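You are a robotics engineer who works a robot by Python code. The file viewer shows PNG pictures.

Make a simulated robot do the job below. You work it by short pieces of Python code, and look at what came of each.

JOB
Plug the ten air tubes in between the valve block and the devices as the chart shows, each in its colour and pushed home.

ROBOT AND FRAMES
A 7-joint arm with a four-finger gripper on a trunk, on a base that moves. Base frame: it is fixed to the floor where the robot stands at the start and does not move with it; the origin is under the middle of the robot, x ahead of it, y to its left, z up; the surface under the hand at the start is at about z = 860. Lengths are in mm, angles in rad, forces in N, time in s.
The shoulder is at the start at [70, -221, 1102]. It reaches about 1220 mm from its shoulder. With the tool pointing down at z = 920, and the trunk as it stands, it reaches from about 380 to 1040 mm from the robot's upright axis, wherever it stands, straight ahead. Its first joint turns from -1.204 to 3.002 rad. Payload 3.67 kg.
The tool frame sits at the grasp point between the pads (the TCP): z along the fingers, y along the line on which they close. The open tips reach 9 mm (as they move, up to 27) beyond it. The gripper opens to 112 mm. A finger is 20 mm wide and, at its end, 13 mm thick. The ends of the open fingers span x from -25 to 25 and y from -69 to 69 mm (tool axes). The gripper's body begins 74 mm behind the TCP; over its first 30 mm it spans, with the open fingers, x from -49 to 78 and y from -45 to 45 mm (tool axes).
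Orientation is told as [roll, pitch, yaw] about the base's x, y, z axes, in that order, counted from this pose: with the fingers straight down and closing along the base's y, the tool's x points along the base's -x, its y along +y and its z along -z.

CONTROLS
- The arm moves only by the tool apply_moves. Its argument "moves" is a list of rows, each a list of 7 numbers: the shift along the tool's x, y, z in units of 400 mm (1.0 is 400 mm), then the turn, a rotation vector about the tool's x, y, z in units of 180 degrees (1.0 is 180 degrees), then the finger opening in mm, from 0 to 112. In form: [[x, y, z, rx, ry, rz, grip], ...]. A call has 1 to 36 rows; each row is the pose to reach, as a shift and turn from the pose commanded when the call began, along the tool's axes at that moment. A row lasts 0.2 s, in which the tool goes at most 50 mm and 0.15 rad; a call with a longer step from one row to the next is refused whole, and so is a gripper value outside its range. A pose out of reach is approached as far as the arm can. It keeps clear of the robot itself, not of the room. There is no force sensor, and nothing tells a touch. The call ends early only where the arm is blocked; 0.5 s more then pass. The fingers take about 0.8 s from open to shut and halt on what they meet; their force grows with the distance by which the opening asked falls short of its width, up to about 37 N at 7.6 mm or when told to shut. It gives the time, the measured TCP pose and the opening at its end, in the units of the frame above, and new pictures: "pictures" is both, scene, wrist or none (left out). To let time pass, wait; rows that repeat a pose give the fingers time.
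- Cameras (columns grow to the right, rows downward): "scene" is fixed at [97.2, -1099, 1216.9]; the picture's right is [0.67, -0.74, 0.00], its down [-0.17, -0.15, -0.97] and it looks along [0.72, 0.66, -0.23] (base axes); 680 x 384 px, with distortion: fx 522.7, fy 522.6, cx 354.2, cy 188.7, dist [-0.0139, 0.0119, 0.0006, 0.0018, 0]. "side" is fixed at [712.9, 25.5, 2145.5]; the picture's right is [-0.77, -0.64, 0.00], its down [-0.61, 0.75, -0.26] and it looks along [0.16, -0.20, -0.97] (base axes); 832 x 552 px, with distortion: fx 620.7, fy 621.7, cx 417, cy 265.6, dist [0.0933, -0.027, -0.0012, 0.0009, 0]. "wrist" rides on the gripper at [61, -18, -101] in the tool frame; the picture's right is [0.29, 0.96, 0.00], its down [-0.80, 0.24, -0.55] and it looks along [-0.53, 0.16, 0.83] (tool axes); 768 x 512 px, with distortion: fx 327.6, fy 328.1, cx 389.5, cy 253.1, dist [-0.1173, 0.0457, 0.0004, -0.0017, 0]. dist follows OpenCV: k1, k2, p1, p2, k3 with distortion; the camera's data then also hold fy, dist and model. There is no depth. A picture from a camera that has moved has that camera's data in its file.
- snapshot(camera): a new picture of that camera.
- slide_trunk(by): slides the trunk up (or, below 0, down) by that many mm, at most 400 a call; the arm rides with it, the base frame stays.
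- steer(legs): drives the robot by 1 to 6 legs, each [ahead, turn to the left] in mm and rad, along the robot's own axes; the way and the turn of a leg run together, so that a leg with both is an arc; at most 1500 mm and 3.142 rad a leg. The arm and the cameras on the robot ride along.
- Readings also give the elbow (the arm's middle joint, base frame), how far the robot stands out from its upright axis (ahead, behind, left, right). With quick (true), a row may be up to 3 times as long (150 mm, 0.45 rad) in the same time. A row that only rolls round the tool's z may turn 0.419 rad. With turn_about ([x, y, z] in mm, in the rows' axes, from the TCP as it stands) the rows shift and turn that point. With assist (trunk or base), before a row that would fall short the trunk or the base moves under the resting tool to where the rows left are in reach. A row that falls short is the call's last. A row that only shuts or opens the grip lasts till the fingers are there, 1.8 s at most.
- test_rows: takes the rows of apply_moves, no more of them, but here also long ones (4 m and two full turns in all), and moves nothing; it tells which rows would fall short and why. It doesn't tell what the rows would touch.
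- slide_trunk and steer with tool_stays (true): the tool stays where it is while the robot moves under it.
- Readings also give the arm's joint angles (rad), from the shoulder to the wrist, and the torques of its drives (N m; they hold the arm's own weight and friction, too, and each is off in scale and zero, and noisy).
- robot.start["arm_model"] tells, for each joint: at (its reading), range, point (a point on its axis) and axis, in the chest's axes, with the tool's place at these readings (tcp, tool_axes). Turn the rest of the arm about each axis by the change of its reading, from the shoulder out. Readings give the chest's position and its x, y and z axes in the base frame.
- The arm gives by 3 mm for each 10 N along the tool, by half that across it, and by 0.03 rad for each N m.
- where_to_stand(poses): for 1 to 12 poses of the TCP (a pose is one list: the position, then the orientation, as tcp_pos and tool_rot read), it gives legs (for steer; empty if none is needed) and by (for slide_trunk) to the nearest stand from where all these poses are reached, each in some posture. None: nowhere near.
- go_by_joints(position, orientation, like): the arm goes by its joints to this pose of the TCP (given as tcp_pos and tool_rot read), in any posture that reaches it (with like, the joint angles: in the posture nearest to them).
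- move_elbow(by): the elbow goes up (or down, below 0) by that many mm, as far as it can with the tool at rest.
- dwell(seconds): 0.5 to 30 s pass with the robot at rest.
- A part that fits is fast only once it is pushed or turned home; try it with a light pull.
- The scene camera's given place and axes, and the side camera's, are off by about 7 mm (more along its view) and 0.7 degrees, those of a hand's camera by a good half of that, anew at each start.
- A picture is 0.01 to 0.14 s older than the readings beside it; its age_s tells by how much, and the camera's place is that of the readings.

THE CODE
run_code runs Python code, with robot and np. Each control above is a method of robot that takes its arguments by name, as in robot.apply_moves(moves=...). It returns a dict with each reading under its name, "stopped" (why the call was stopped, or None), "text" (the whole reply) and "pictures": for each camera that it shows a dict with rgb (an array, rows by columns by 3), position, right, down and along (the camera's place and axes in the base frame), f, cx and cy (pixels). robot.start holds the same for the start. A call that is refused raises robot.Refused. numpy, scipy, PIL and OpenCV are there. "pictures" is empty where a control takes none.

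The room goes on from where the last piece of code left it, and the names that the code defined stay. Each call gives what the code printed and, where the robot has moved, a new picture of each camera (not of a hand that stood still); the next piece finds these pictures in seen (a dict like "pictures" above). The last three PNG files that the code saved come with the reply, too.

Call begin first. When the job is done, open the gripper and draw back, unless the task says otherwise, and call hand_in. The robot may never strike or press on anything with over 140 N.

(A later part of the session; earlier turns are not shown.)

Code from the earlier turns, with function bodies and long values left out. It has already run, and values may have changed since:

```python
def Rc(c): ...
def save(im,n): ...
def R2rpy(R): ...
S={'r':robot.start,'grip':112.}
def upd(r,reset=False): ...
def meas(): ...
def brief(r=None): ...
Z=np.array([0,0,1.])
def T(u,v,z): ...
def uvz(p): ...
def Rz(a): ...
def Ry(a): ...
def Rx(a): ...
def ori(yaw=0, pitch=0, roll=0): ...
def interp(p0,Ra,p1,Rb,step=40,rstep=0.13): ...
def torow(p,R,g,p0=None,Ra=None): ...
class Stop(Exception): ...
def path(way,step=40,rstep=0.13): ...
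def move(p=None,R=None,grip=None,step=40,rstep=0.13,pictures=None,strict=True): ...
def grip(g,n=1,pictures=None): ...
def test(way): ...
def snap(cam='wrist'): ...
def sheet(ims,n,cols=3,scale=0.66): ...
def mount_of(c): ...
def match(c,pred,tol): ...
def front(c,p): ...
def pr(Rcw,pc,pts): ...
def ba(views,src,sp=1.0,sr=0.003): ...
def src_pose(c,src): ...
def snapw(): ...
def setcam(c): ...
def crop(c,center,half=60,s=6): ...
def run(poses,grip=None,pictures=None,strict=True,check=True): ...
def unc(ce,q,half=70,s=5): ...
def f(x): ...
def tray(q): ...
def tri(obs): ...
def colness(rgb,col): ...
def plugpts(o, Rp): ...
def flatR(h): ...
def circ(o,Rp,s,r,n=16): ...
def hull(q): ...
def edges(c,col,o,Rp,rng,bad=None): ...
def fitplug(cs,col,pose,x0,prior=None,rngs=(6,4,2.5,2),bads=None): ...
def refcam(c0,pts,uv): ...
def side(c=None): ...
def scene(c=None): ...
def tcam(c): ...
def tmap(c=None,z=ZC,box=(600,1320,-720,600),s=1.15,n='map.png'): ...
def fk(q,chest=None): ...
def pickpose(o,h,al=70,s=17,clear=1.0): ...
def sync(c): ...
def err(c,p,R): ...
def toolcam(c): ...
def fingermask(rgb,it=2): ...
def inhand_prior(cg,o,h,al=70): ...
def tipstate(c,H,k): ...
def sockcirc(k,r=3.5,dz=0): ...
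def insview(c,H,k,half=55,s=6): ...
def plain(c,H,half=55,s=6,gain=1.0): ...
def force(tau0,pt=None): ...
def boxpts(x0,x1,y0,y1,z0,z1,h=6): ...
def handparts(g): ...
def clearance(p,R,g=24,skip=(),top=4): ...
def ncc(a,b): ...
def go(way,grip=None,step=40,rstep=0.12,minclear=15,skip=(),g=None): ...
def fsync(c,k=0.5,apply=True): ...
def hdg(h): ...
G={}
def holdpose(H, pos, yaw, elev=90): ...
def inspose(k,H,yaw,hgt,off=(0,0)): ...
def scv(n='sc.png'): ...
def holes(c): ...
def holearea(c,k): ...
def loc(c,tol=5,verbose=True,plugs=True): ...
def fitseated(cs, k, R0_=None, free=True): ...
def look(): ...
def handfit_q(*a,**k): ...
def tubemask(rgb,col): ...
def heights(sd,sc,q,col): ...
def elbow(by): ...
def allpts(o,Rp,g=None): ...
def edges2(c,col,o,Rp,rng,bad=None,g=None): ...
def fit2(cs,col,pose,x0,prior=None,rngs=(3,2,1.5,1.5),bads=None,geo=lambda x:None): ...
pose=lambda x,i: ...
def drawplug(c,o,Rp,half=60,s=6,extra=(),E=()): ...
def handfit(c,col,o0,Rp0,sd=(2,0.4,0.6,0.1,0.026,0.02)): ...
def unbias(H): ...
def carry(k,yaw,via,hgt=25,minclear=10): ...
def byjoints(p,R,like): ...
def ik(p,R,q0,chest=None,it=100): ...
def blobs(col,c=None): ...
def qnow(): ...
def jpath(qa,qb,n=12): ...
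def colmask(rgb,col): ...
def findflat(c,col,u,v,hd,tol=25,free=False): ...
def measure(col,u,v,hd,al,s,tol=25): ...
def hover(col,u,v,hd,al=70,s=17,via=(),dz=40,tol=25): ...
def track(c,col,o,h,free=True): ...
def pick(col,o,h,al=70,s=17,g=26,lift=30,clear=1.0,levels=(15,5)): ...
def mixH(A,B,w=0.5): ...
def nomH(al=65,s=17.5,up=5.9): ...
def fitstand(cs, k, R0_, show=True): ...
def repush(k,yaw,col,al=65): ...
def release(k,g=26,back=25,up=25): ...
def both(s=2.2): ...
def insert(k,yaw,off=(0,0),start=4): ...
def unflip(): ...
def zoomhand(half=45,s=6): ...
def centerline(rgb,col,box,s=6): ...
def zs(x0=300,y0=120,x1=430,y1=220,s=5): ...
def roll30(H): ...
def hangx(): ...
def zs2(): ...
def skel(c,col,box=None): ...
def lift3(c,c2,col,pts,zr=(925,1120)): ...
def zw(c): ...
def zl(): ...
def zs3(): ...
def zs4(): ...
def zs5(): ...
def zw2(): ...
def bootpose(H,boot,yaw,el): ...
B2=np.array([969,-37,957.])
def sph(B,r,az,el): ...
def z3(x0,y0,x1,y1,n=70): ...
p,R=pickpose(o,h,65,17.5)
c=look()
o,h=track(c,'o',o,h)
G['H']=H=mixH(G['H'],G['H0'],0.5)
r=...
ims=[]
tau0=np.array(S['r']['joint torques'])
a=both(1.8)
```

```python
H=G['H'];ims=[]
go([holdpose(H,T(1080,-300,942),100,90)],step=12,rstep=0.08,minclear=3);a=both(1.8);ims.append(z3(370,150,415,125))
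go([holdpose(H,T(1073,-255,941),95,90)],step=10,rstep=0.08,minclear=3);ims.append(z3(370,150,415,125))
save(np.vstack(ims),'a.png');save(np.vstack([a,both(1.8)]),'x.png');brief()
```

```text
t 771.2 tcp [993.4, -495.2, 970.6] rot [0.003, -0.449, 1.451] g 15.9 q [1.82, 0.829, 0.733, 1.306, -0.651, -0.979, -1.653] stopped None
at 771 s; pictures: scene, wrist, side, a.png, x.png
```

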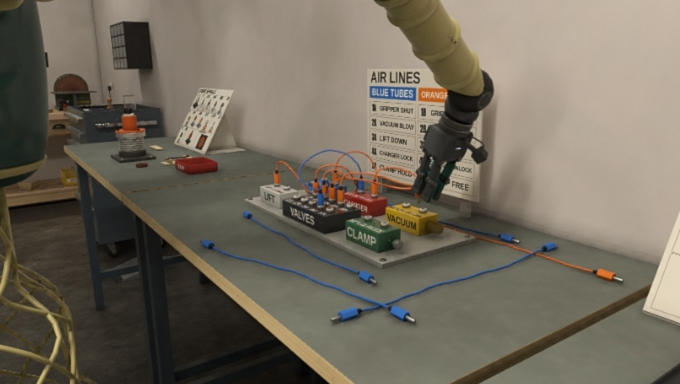

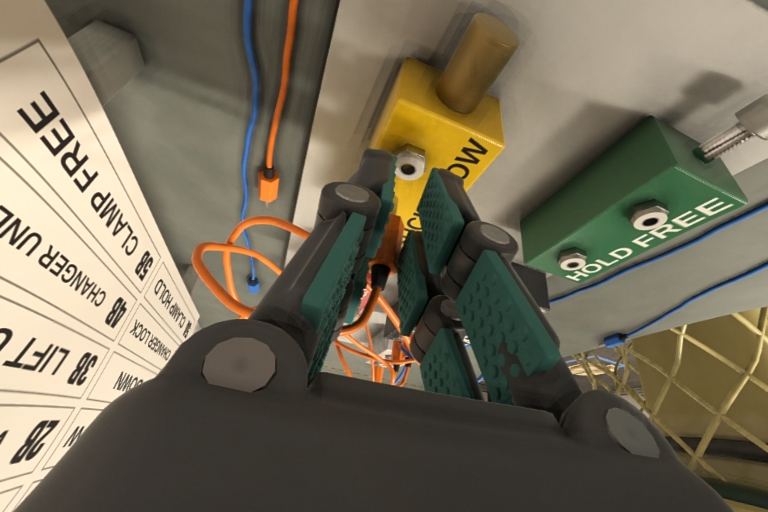

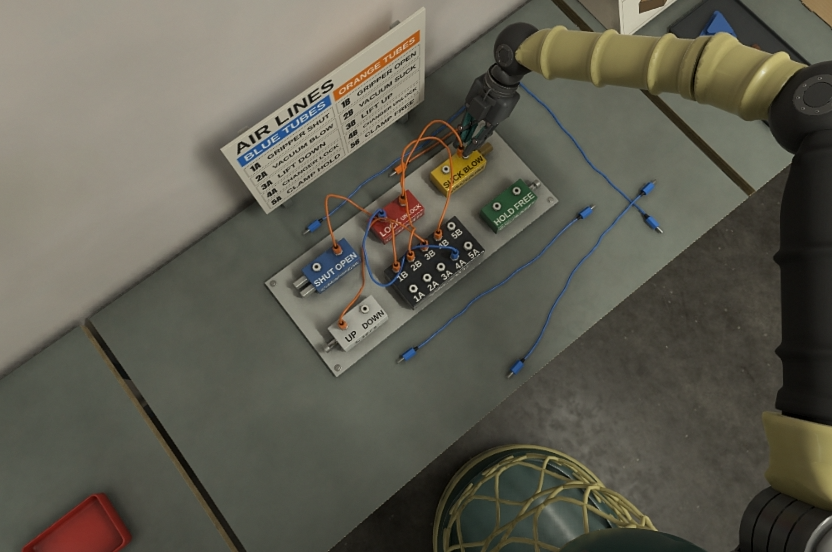

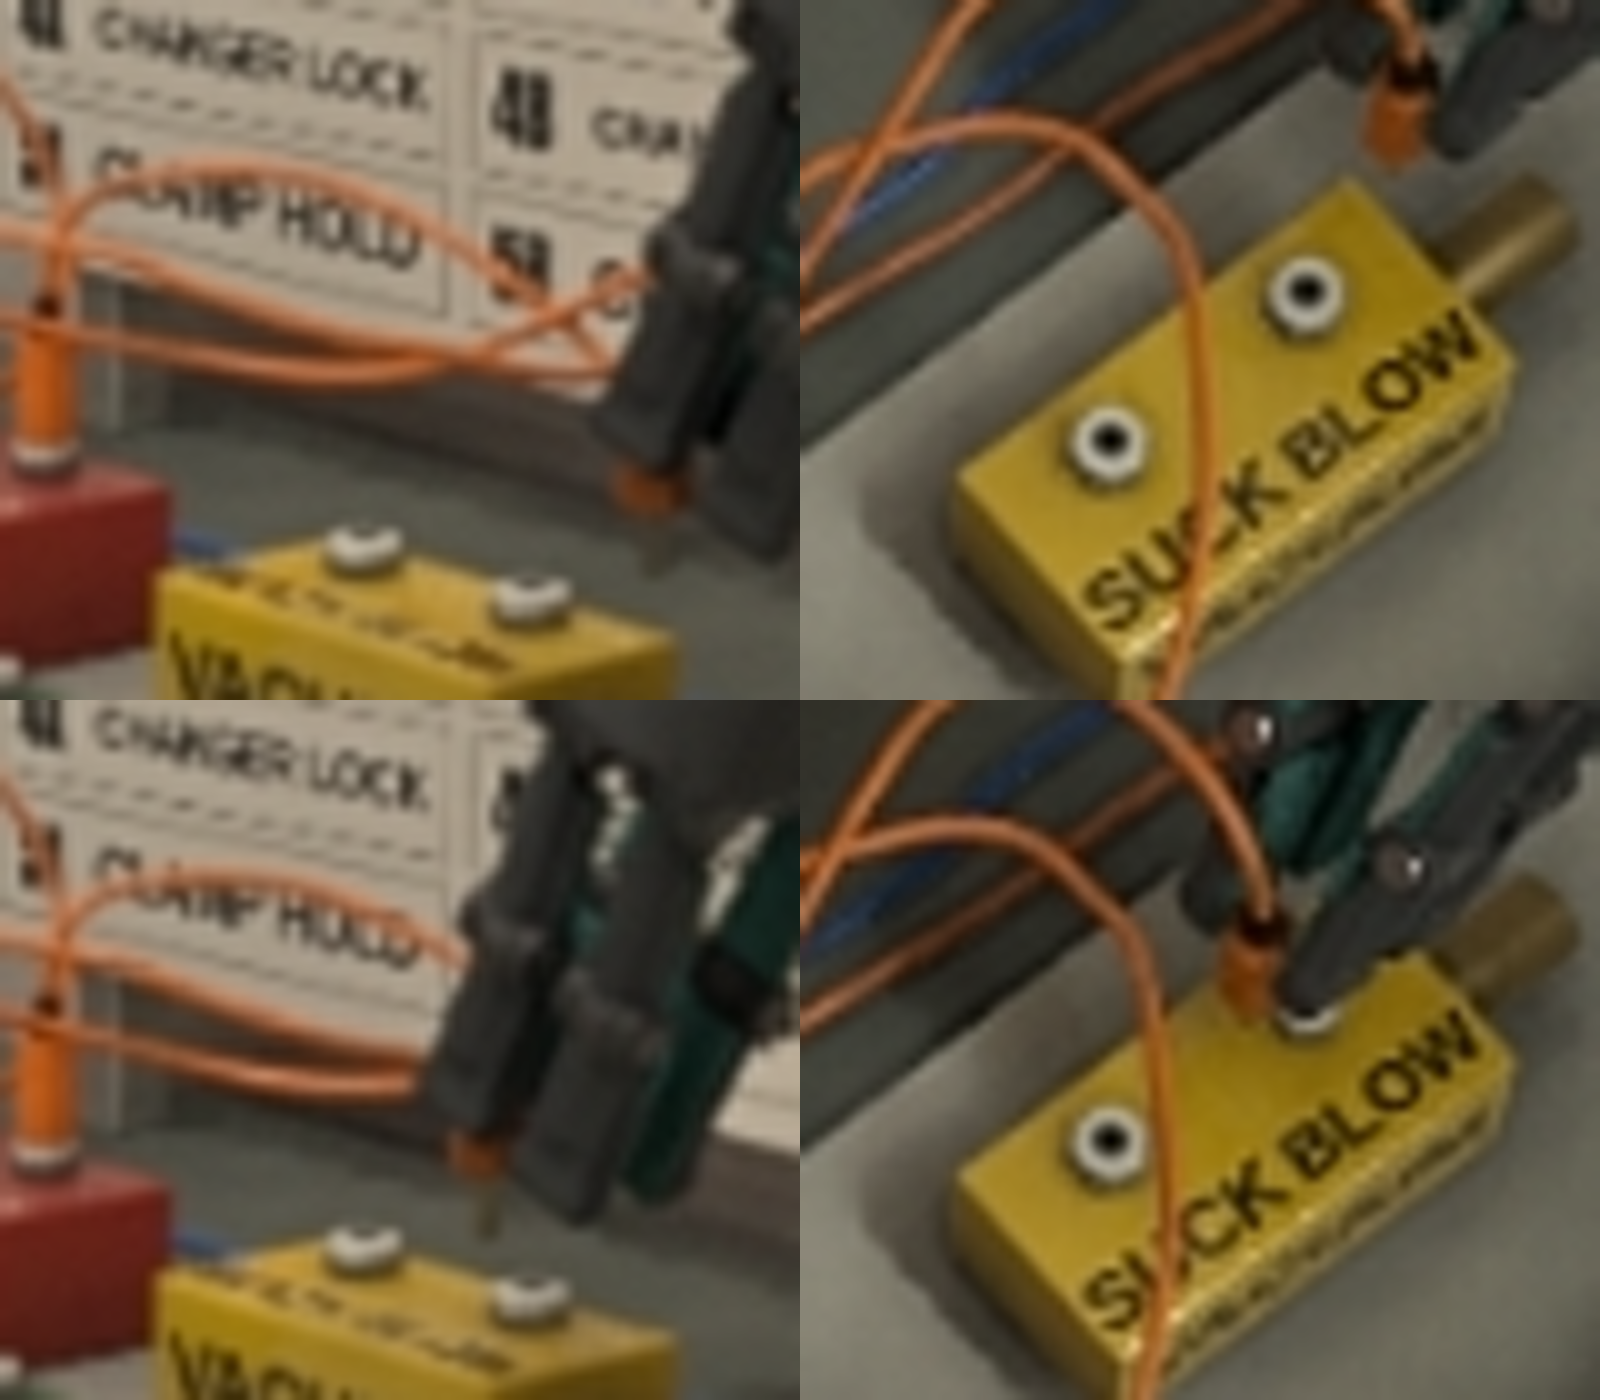

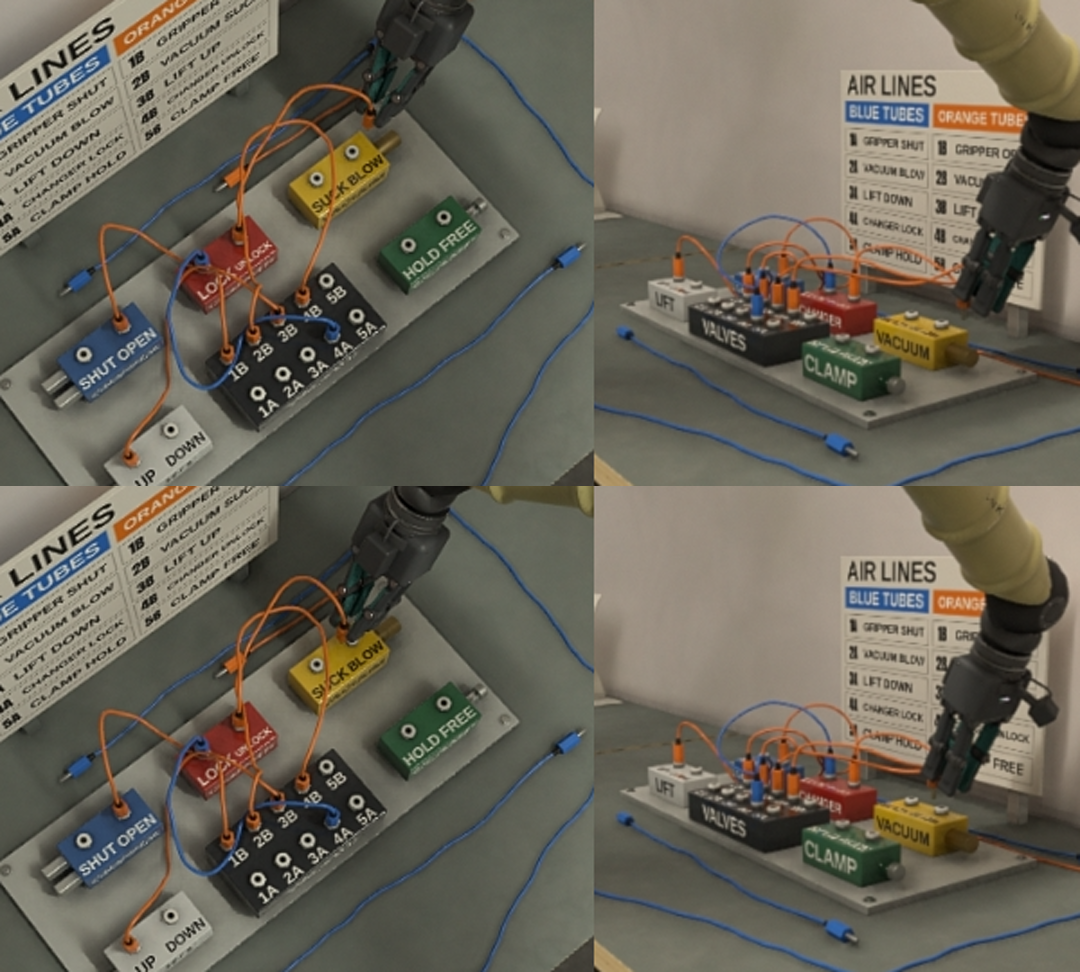

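```python
H=G['H'];c=look();fsync(c,0.7)
go([holdpose(H,T(*w),92,90) for w in((1088,-245,938),(1088,-240,932),(1088,-212,932),(1087,-211,940))]+[inspose('SUCK',H,90,5)],step=7,rstep=0.08,minclear=2)
c=look();print(tipstate(c,H,'SUCK'),c['n']);H3=handfit(c,G['col'],*G['H0']);G['H3']=unbias(H3)
save(z3(370,150,410,125),'x.png');sheet([drawplug(toolcam(c),*H3,55,5,E=G['E']),zw2()],'b.png',2,1) if False else save(zw(c),'b.png')
```

```text
(array([ 1.34900739, -0.24207802,  5.62949996]), array([0.  , 0.16])) 2
hand: shift [ 0.54 -0.09 -0.01] turn deg [ 0.9 -1.5  0.4] res 0.15 83 tip [-4.19 -0.15 53.94]
at 774 s; pictures: scene, wrist, side, x.png, b.png
```

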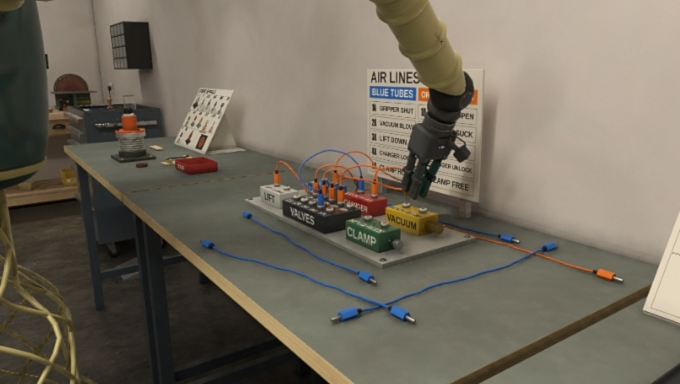

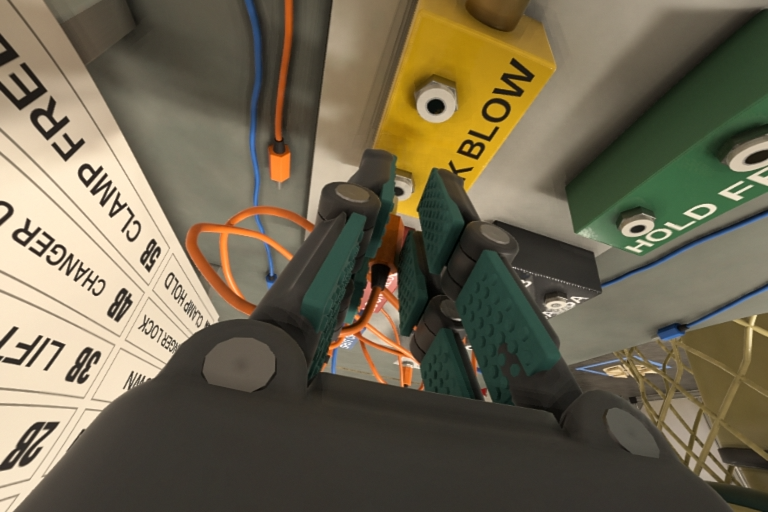

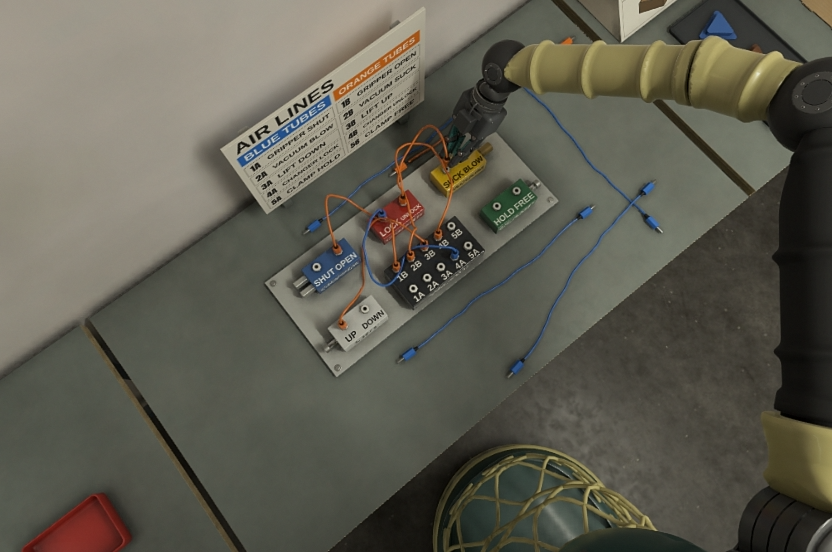

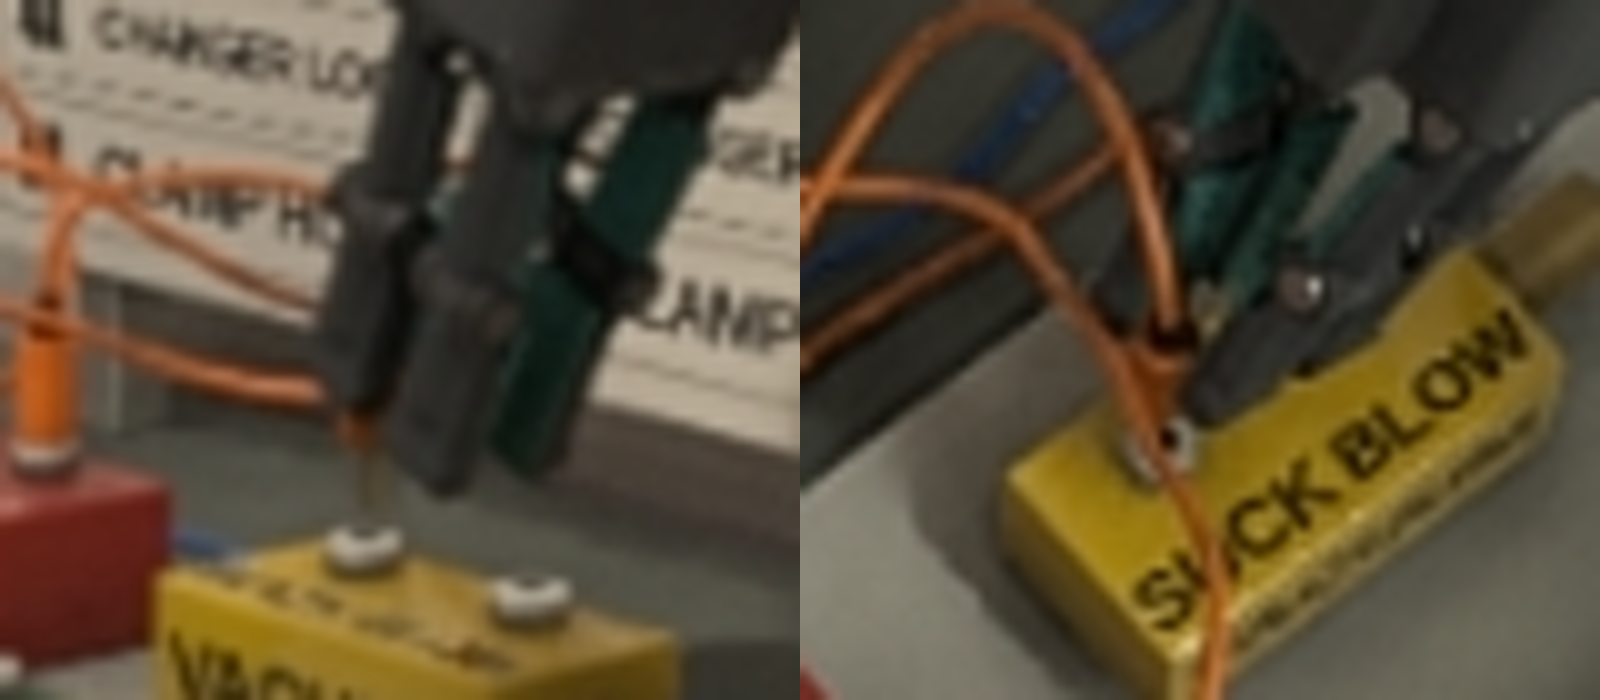

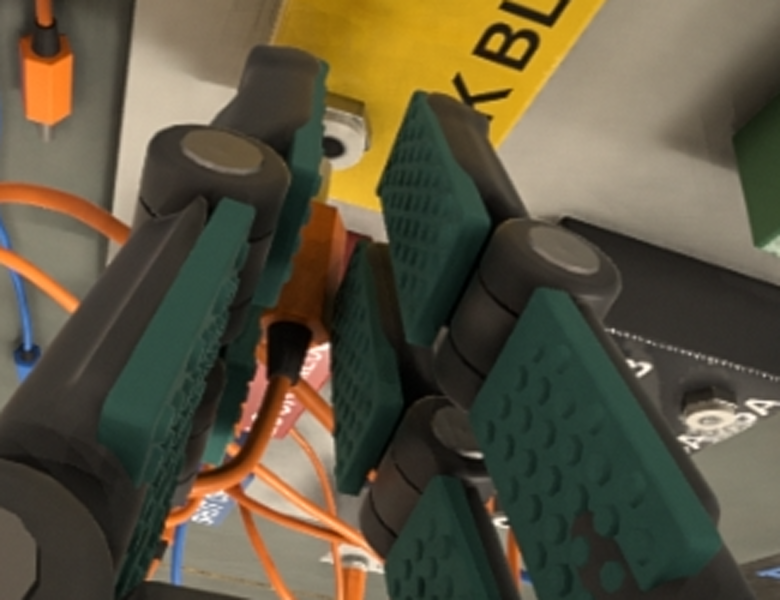

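```python
G['H']=mixH(G['H'],G['H3'],0.4);ok=insert('SUCK',90)
if ok:
    release('SUCK',g=22,back=25,up=22);save(G['seat'],'b.png')
save(both(),'x.png')
```

```text
above [0.53 0.5  2.78] [-0.22 -0.09] 2
above [0.18 0.49 3.42] [-0.2  -0.09] 2
-4 tip [-0.08  0.21 -3.45] refit [-0.43  1.52 -3.57] F [0.9 1.4 0.3] w 15.9 n 2
-9 tip [-0.18  0.36 -7.13] refit [-0.68  0.42 -7.39] F [1.9 0.4 3.1] w 15.9 n 3
-24 tip [ -0.09   0.43 -16.57] refit [  0.11   0.39 -16.83] F [ 1.5  1.4 10.9] w 15.9 n 3
-26 tip [ -0.1    0.53 -16.68] refit [  0.15   0.53 -16.89] F [-3.3  1.7 15.5] w 15.9 n 3
-13.5 tip [ -0.12   0.29 -16.54] refit [ -0.03   0.37 -16.77] F [ 4.2  1.3 -6.9] w 15.9 n 3
-23 tip [ -0.05   0.32 -16.54] refit [  0.21   0.26 -16.8 ] F [ 1.  -0.8 10. ] w 15.9 n 2
SUCK HOME
SUCK offset [-0.12  0.04  0.39] roll 47.7 tilt [ 2.5 -0.3] res 0.22 73
at 786 s; pictures: scene, wrist, side, a.png, b.png, x.png
```

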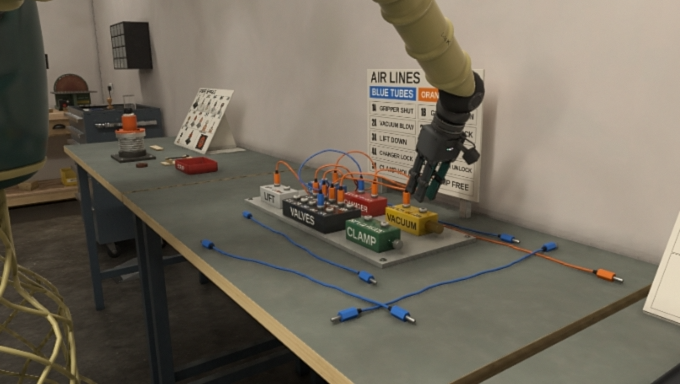

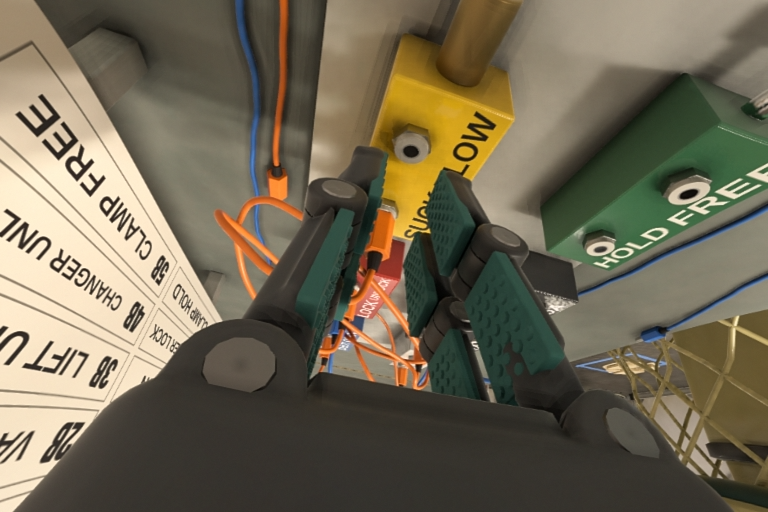

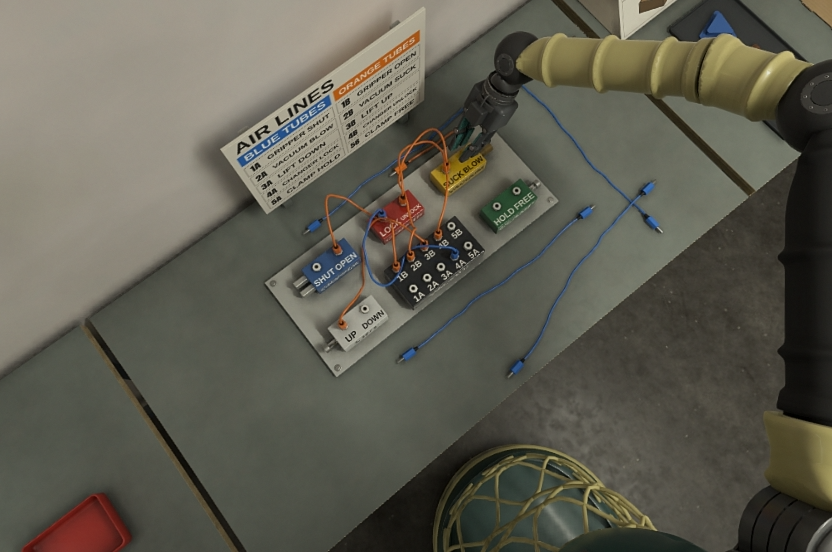

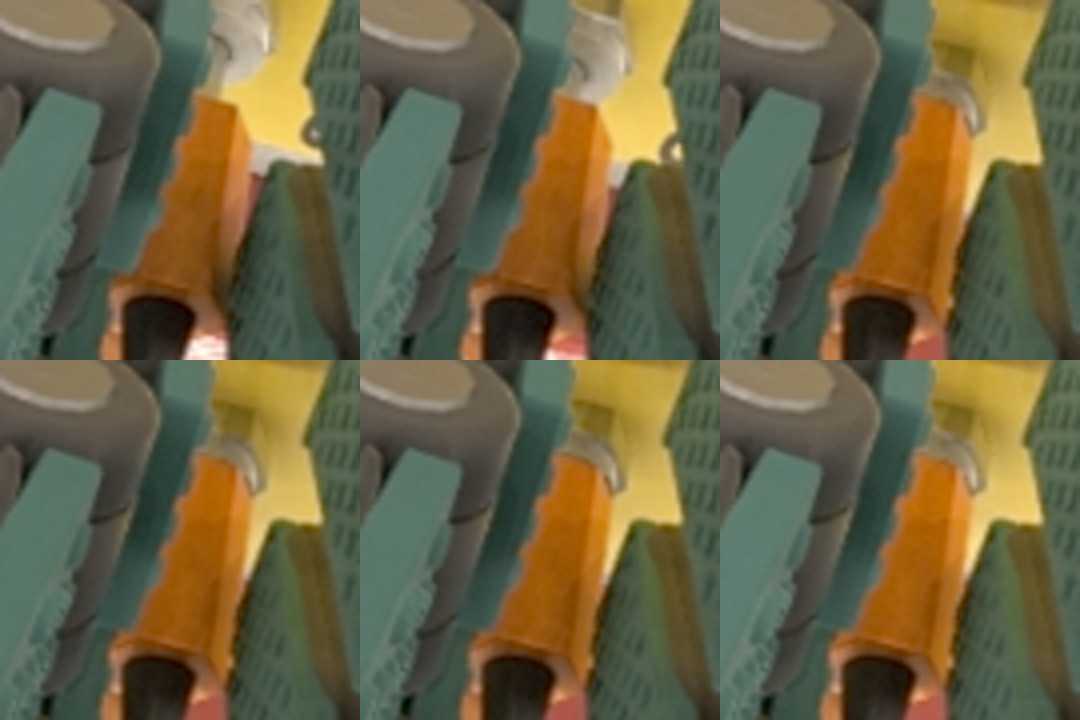

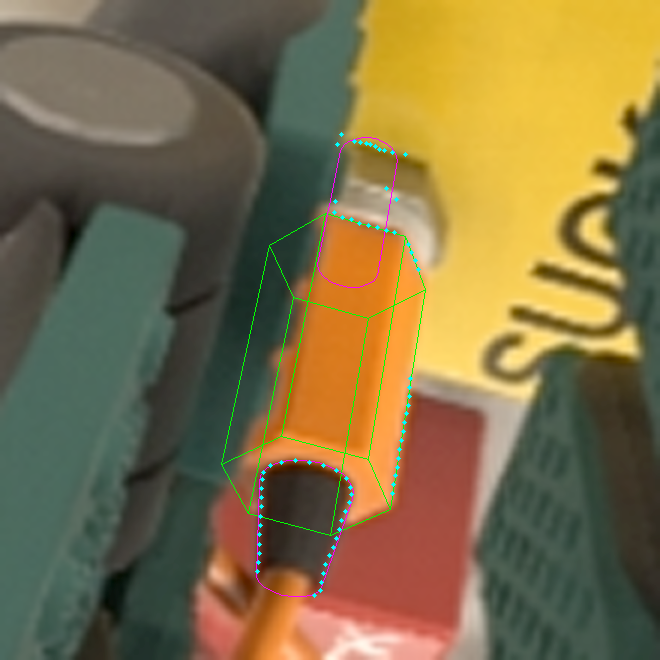

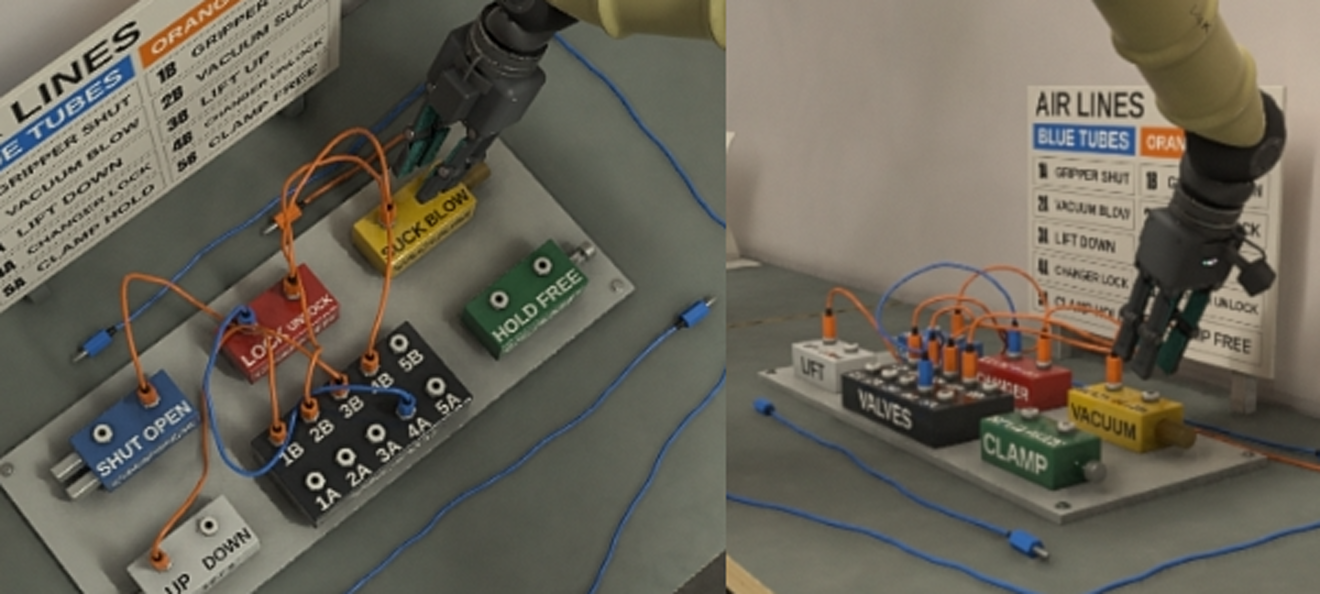

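```python
move(S['p']+G['x']*50+45*Z,step=15)
go([(T(1000,-330,1130),ori(70,-5)),(T(850,-150,1150),ori(0,5))],step=40);blobs('b');tmap()
```

```text
b [1199. -498.] axis 177 1129
b [1176. -415.] axis 96 1080
b [1166.   69.] axis 91 842
b [ 928. -125.] axis 140 719
b [824.  85.] axis 88 874
b [ 819. -400.] axis 91 1081
b [ 775. -539.] axis 98 1059
b [ 773. -490.] axis 82 268
b [ 715. -492.] axis 177 1084
b [666. -67.] axis 99 1012
at 791 s; pictures: scene, wrist, side, map.png
```

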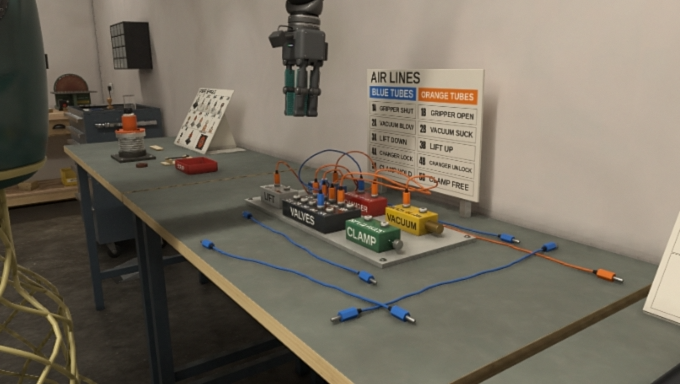

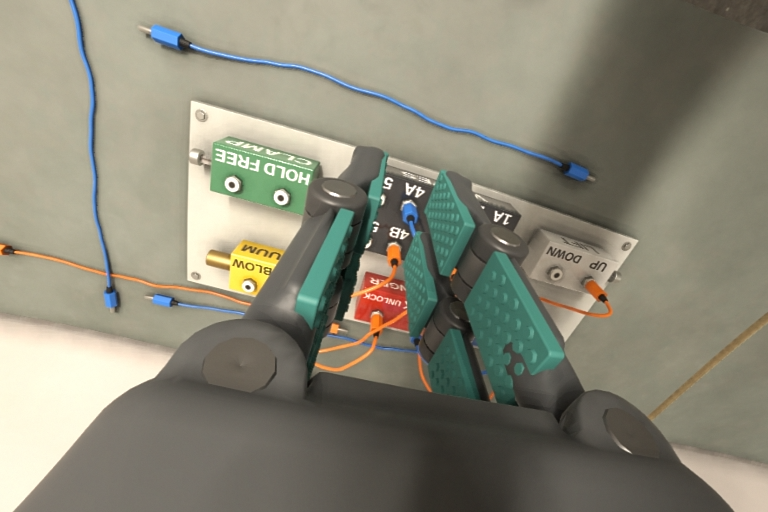

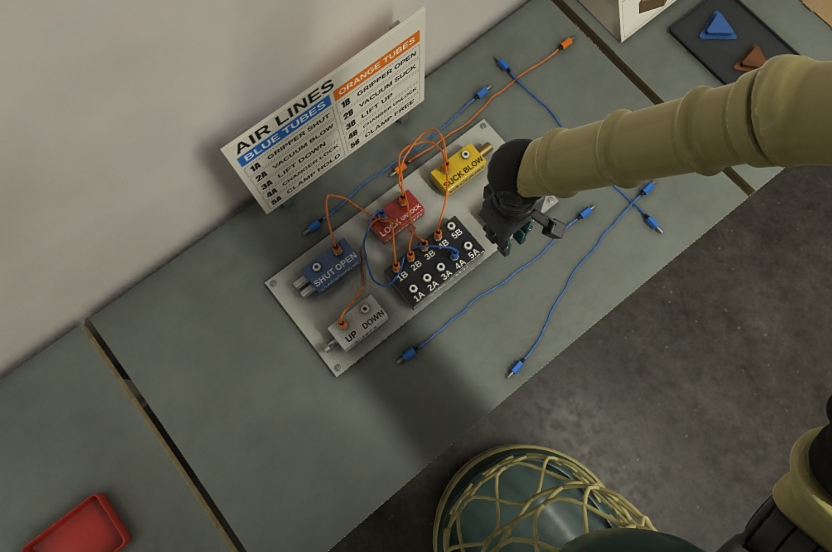

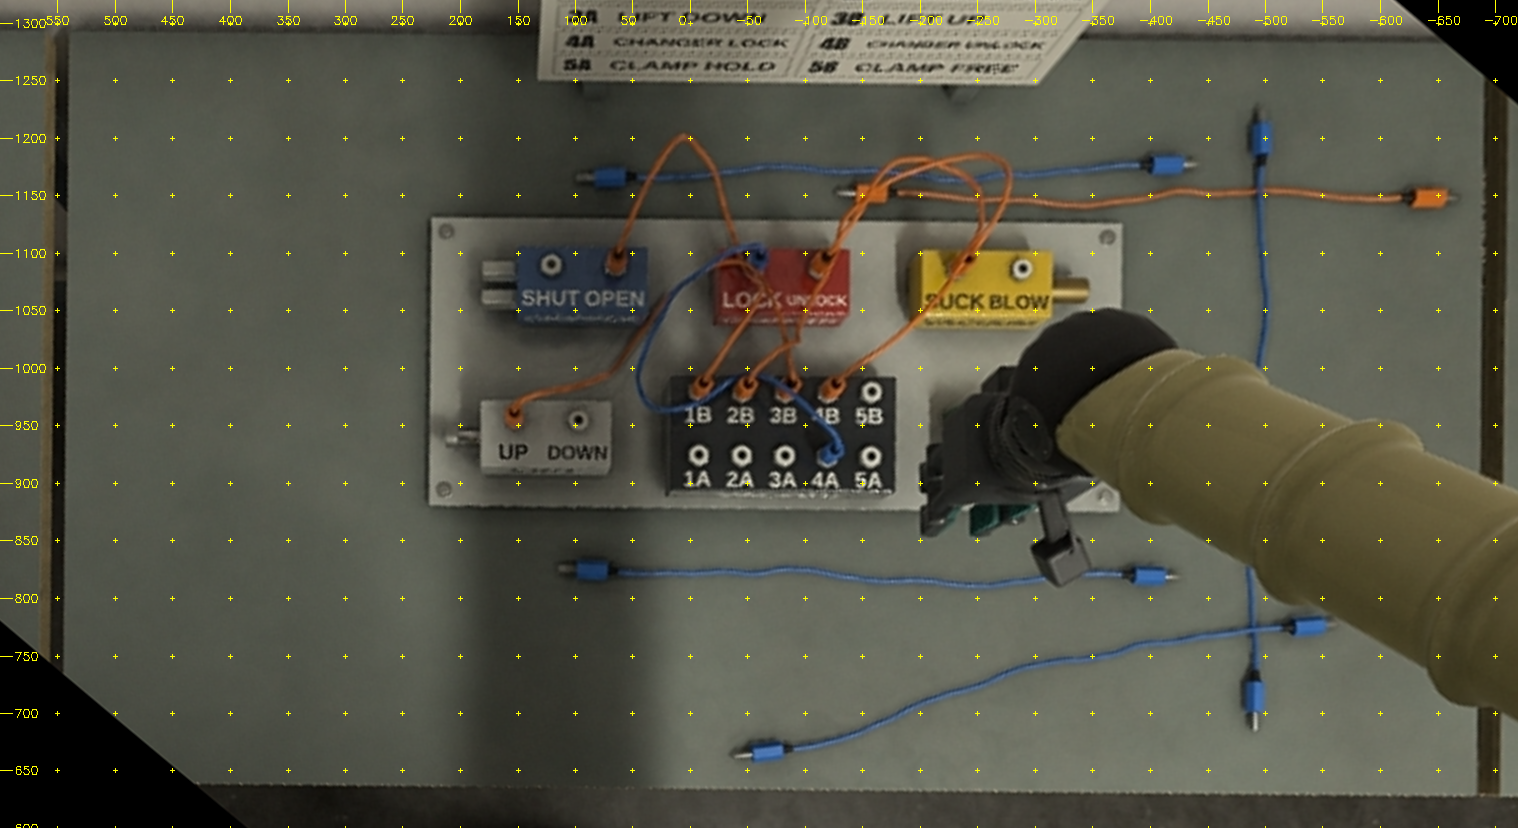

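```python
o,h=hover('b',824,85,88,65,17.5,via=[(T(825,20,1100),ori(-75,35))],dz=40)
pick('b',o,h,65,17.5,g=26);G['H']=mixH(G['H'],G['H0'],0.5);brief()
```

```text
t 795.7 tcp [821.0, -102.0, 931.9] rot [0.005, 1.131, -1.815] g 43.5 q [1.571, 0.873, 0.85, 2.007, 0.29, -0.304, 0.784] stopped None
elbow [ 667. -479. 1328.]
plug front [825.   99.4 867.2] heading 87.2 res 0.11 119
  free fit: shift [-0.  -0.2  0. ] yaw,pitch,roll [-0.1  1.1 -0.7] res 0.08
clear [(19.3, 'knuckle', 'table'), (20.8, 'knuckle', 'plate'), (24.1, 'body', 'valve')]
plug front [825.1  99.2 867.2] heading 87.2 res 0.10 n 128 | free dz -0.1 ypr [-0.1  0.8 -1.4] res 0.10
 err (array([-0.57,  0.72,  0.59]), array([-0.0035, -0.0008,  0.0013]))
plug front [825.1  99.3 867.2] heading 87.2 res 0.11 n 115 | free dz -0.1 ypr [-0.   0.3 -1.5] res 0.10
 err (array([ 0.08, -0.18, -0.3 ]), array([-0.0037,  0.0004,  0.0013]))
 err (array([ 1.09, -0.05, -0.05]), array([-0.0035,  0.0004,  0.002 ])) F [ 0.3  1.7 -0.6]
plug front [824.8  99.4 867.2] heading 87.3 res 0.11 n 125 | free dz -0.3 ypr [ 0.1 -0.2 -1.8] res 0.09
width 16.0
width 16.0
hand: shift [-0.03 -0.24 -0.11] turn deg [0.2 0.1 0.5] res 0.13 79 tip [-5.38 -0.09 53.54]
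t 800.6 tcp [820.6, -101.5, 924.2] rot [0.014, 1.141, -1.813] g 16.0 q [1.539, 0.876, 0.871, 1.998, 0.302, -0.302, 0.756] stopped None
at 801 s; pictures: scene, wrist, side, a.png
```

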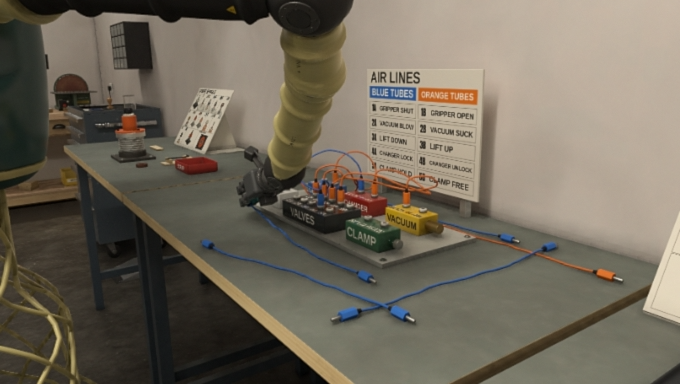

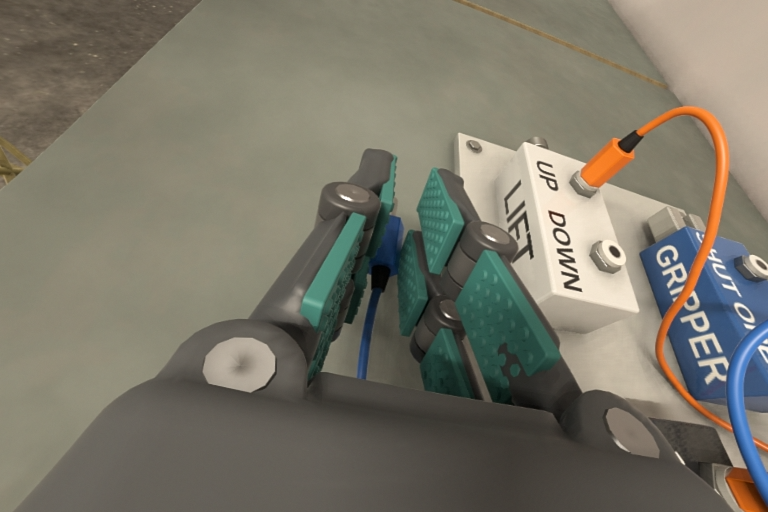

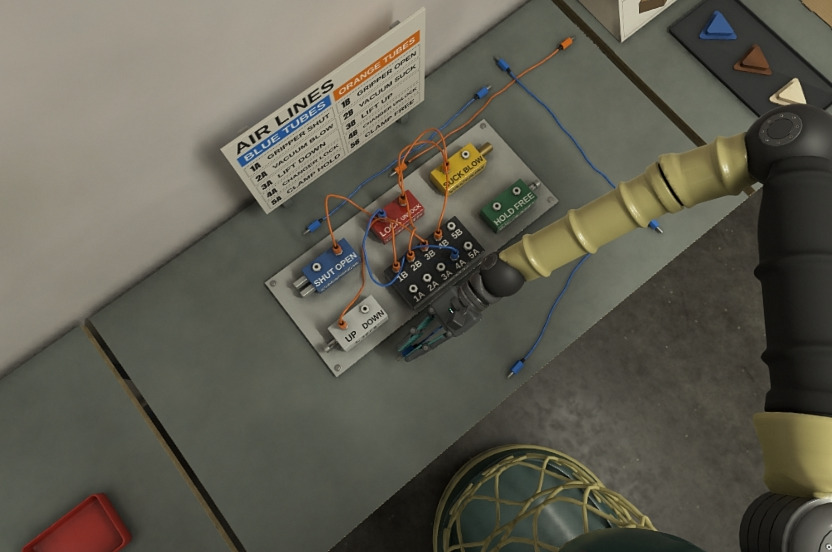

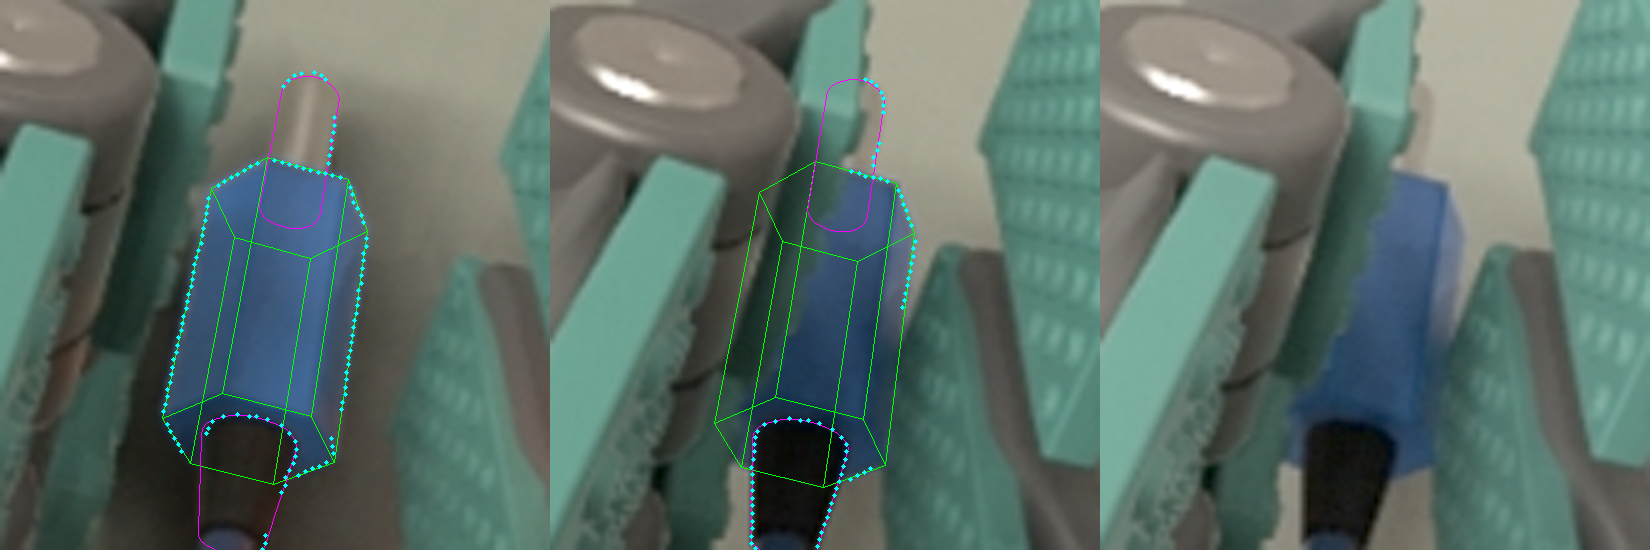

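```python
H=G['H'];print([(y,clearance(*inspose('2A',H,y,-16),16,skip=['2A'],top=1)[0][:3:2]) for y in(0,-15,-30,-45,-60,-75,-90)])
go([holdpose(H,T(825,75,960),-85,10)],step=20);elbow(200);c=look();fsync(c,0.7)
c=carry('2A',-20,[(835,20,975,-65,45),(870,-25,965,-35,85)],hgt=14,minclear=3)
save(both(),'x.png')
```

```text
[(0, (9.7, 'valve')), (-15, (6.9, 'valve')), (-30, (4.5, '1A')), (-45, (0.1, '1A')), (-60, (-2.0, '1A')), (-75, (-3.7, '1A')), (-90, (-0.4, '1A'))]
t 804.8 tcp [820.1, -121.3, 992.3] rot [0.005, 0.959, -1.689] g 16.0 q [2.135, 0.073, -0.017, 2.058, 1.37, -0.948, 0.093] stopped None
elbow [ 770. -138. 1596.]
final clear [(5.8, 'finger', 'valve'), (7.0, 'finger', '1A'), (16.0, 'finger', '3A')]
TEST: would fall short: row 16 (row 16: the arm would meet the robot's body; short by 4.0 mm and 0.105 rad; another posture of the arm reaches the last pose; with assist the robot looks for a place from which the rows are in reach)
Traceback (most recent call last):
  File "code146", line 3, in <module>
    c=carry('2A',-20,[(835,20,975,-65,45),(870,-25,965,-35,85)],hgt=14,minclear=3)
  File "code38", line 23, in carry
    go([holdpose(H,T(*w[:3]),*w[3:]) for w in via]+[inspose(k,H,yaw,hgt)],step=25,rstep=0.1,minclear=minclear);brief();print('elbow',uvz(S['r']['elbow']).round())
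    ~~^^^^^^^^^^^^^^^^^^^^^^^^^^^^^^^^^^^^^^^^^^^^^^^^^^^^^^^^^^^^^^^^^^^^^^^^^^^^^^^^^^^^^^^^^^^^^^^^^^^^^^^^
  File "code27", line 9, in go
    return run(ps,grip)
  File "code10", line 11, in run
    print('TEST:',t['text']);raise Stop()
                             ^^^^^^^^^^^^
Stop
at 805 s; pictures: scene, wrist, side
```

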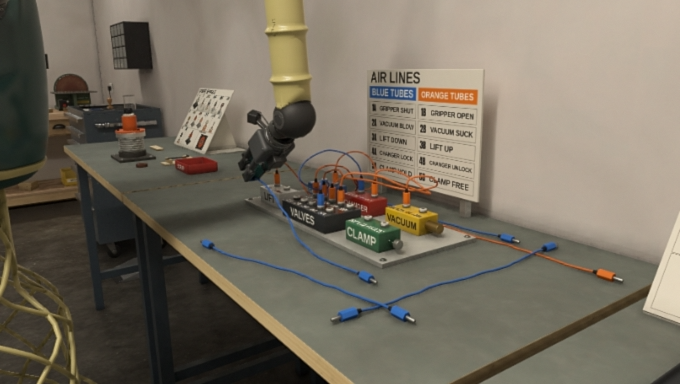

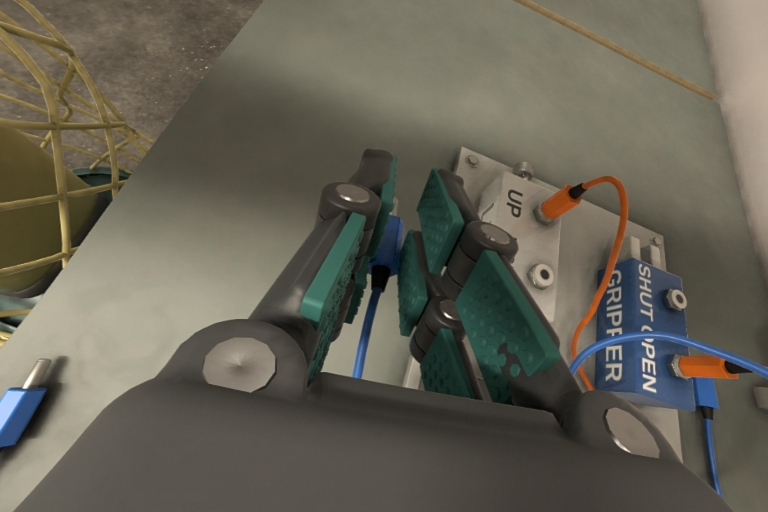

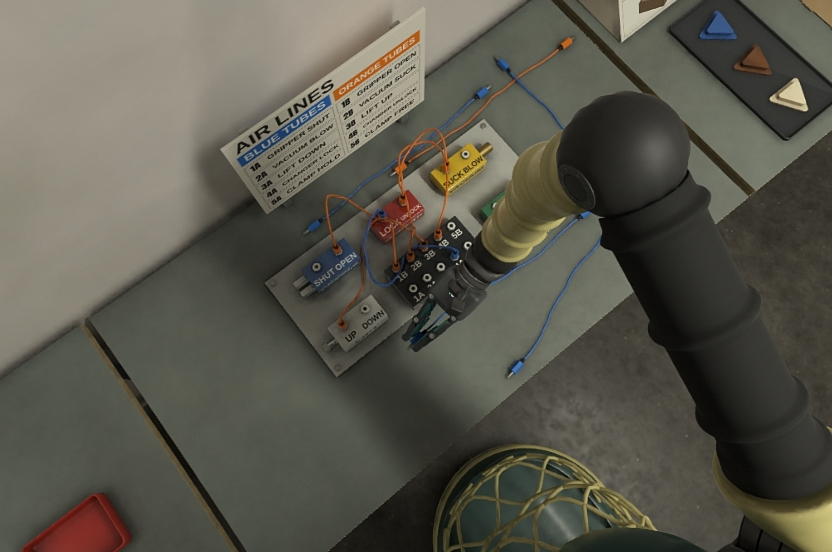

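```python
H=G['H']
go([holdpose(H,T(840,30,985),-60,55)],step=20,rstep=0.1,minclear=5);brief();print('elbow',uvz(S['r']['elbow']).round())
def trypath(way,step=25,rstep=0.1):
    ps=path(way,step,rstep);idx=np.unique(np.linspace(0,len(ps)-1,min(36,len(ps))).round().astype(int));return test([ps[i] for i in idx])['text']
way=[holdpose(H,T(875,-25,965),-35,88),inspose('2A',H,-20,14)]
print(trypath(way))
```

```text
t 809.4 tcp [826.8, -137.0, 1024.3] rot [0.0, 0.17, -1.252] g 16.0 q [2.377, -0.134, 0.127, 2.093, 0.483, -0.372, 0.78] stopped None
elbow [ 691.  -27. 1695.]
every row is in reach
at 809 s; pictures: scene, wrist, side
```

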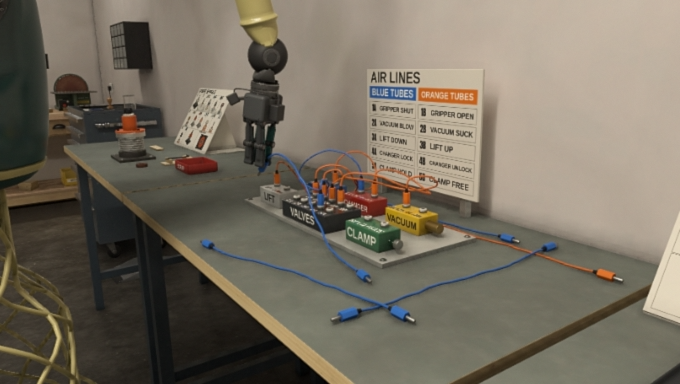

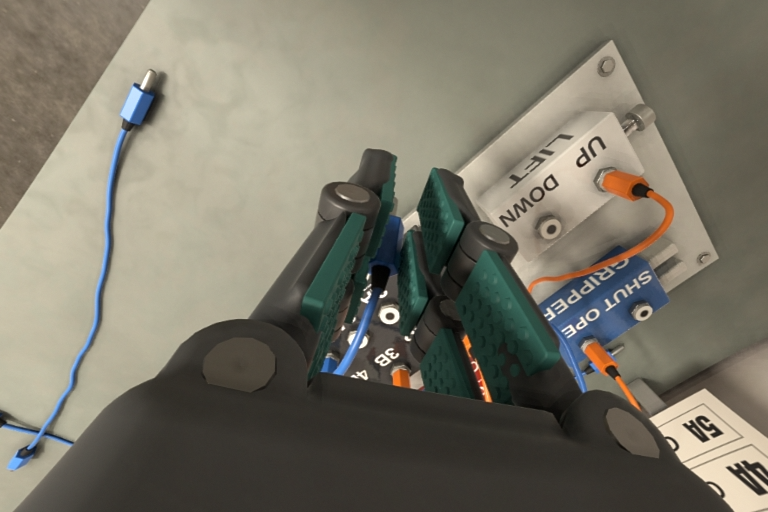

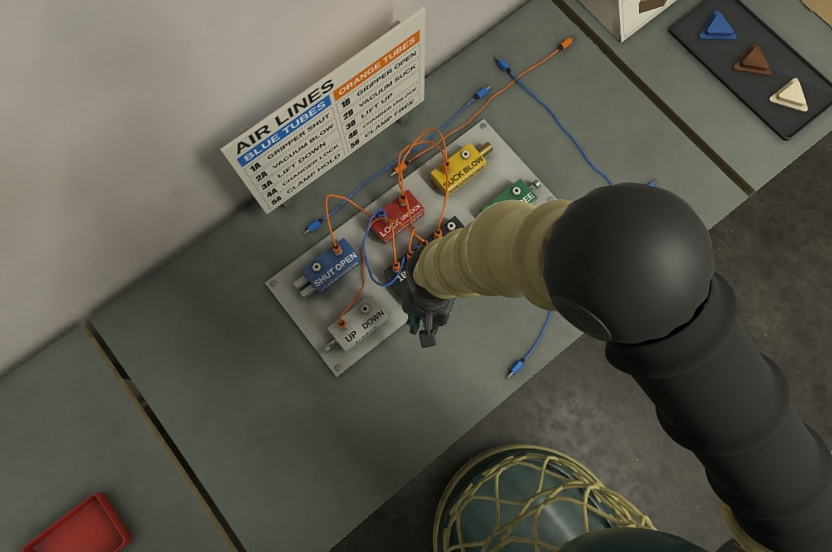

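```python
c=carry('2A',-20,[(875,-25,965,-35,88)],hgt=14,minclear=3)
save(both(),'x.png')
```

```text
final clear [(5.8, 'finger', 'valve'), (7.0, 'finger', '1A'), (16.0, 'finger', '3A')]
t 814.9 tcp [865.3, -208.2, 978.8] rot [0.005, -0.437, -0.554] g 16.0 q [2.155, 0.272, 0.422, 2.176, -2.138, -0.738, 2.396] stopped None
elbow [ 753. -225. 1601.]
(array([ 0.64343592, -0.5885373 , 13.7431655 ]), array([-0.17,  0.09])) 7
hand: shift [ 0.18 -0.24 -0.28] turn deg [ 1.6 -0.3  0.5] res 0.15 85 tip [-5.270e+00 -5.000e-02  5.371e+01]
was [-5.22 -0.07 53.34]
at 815 s; pictures: scene, wrist, side, sc.png, b.png, x.png
```

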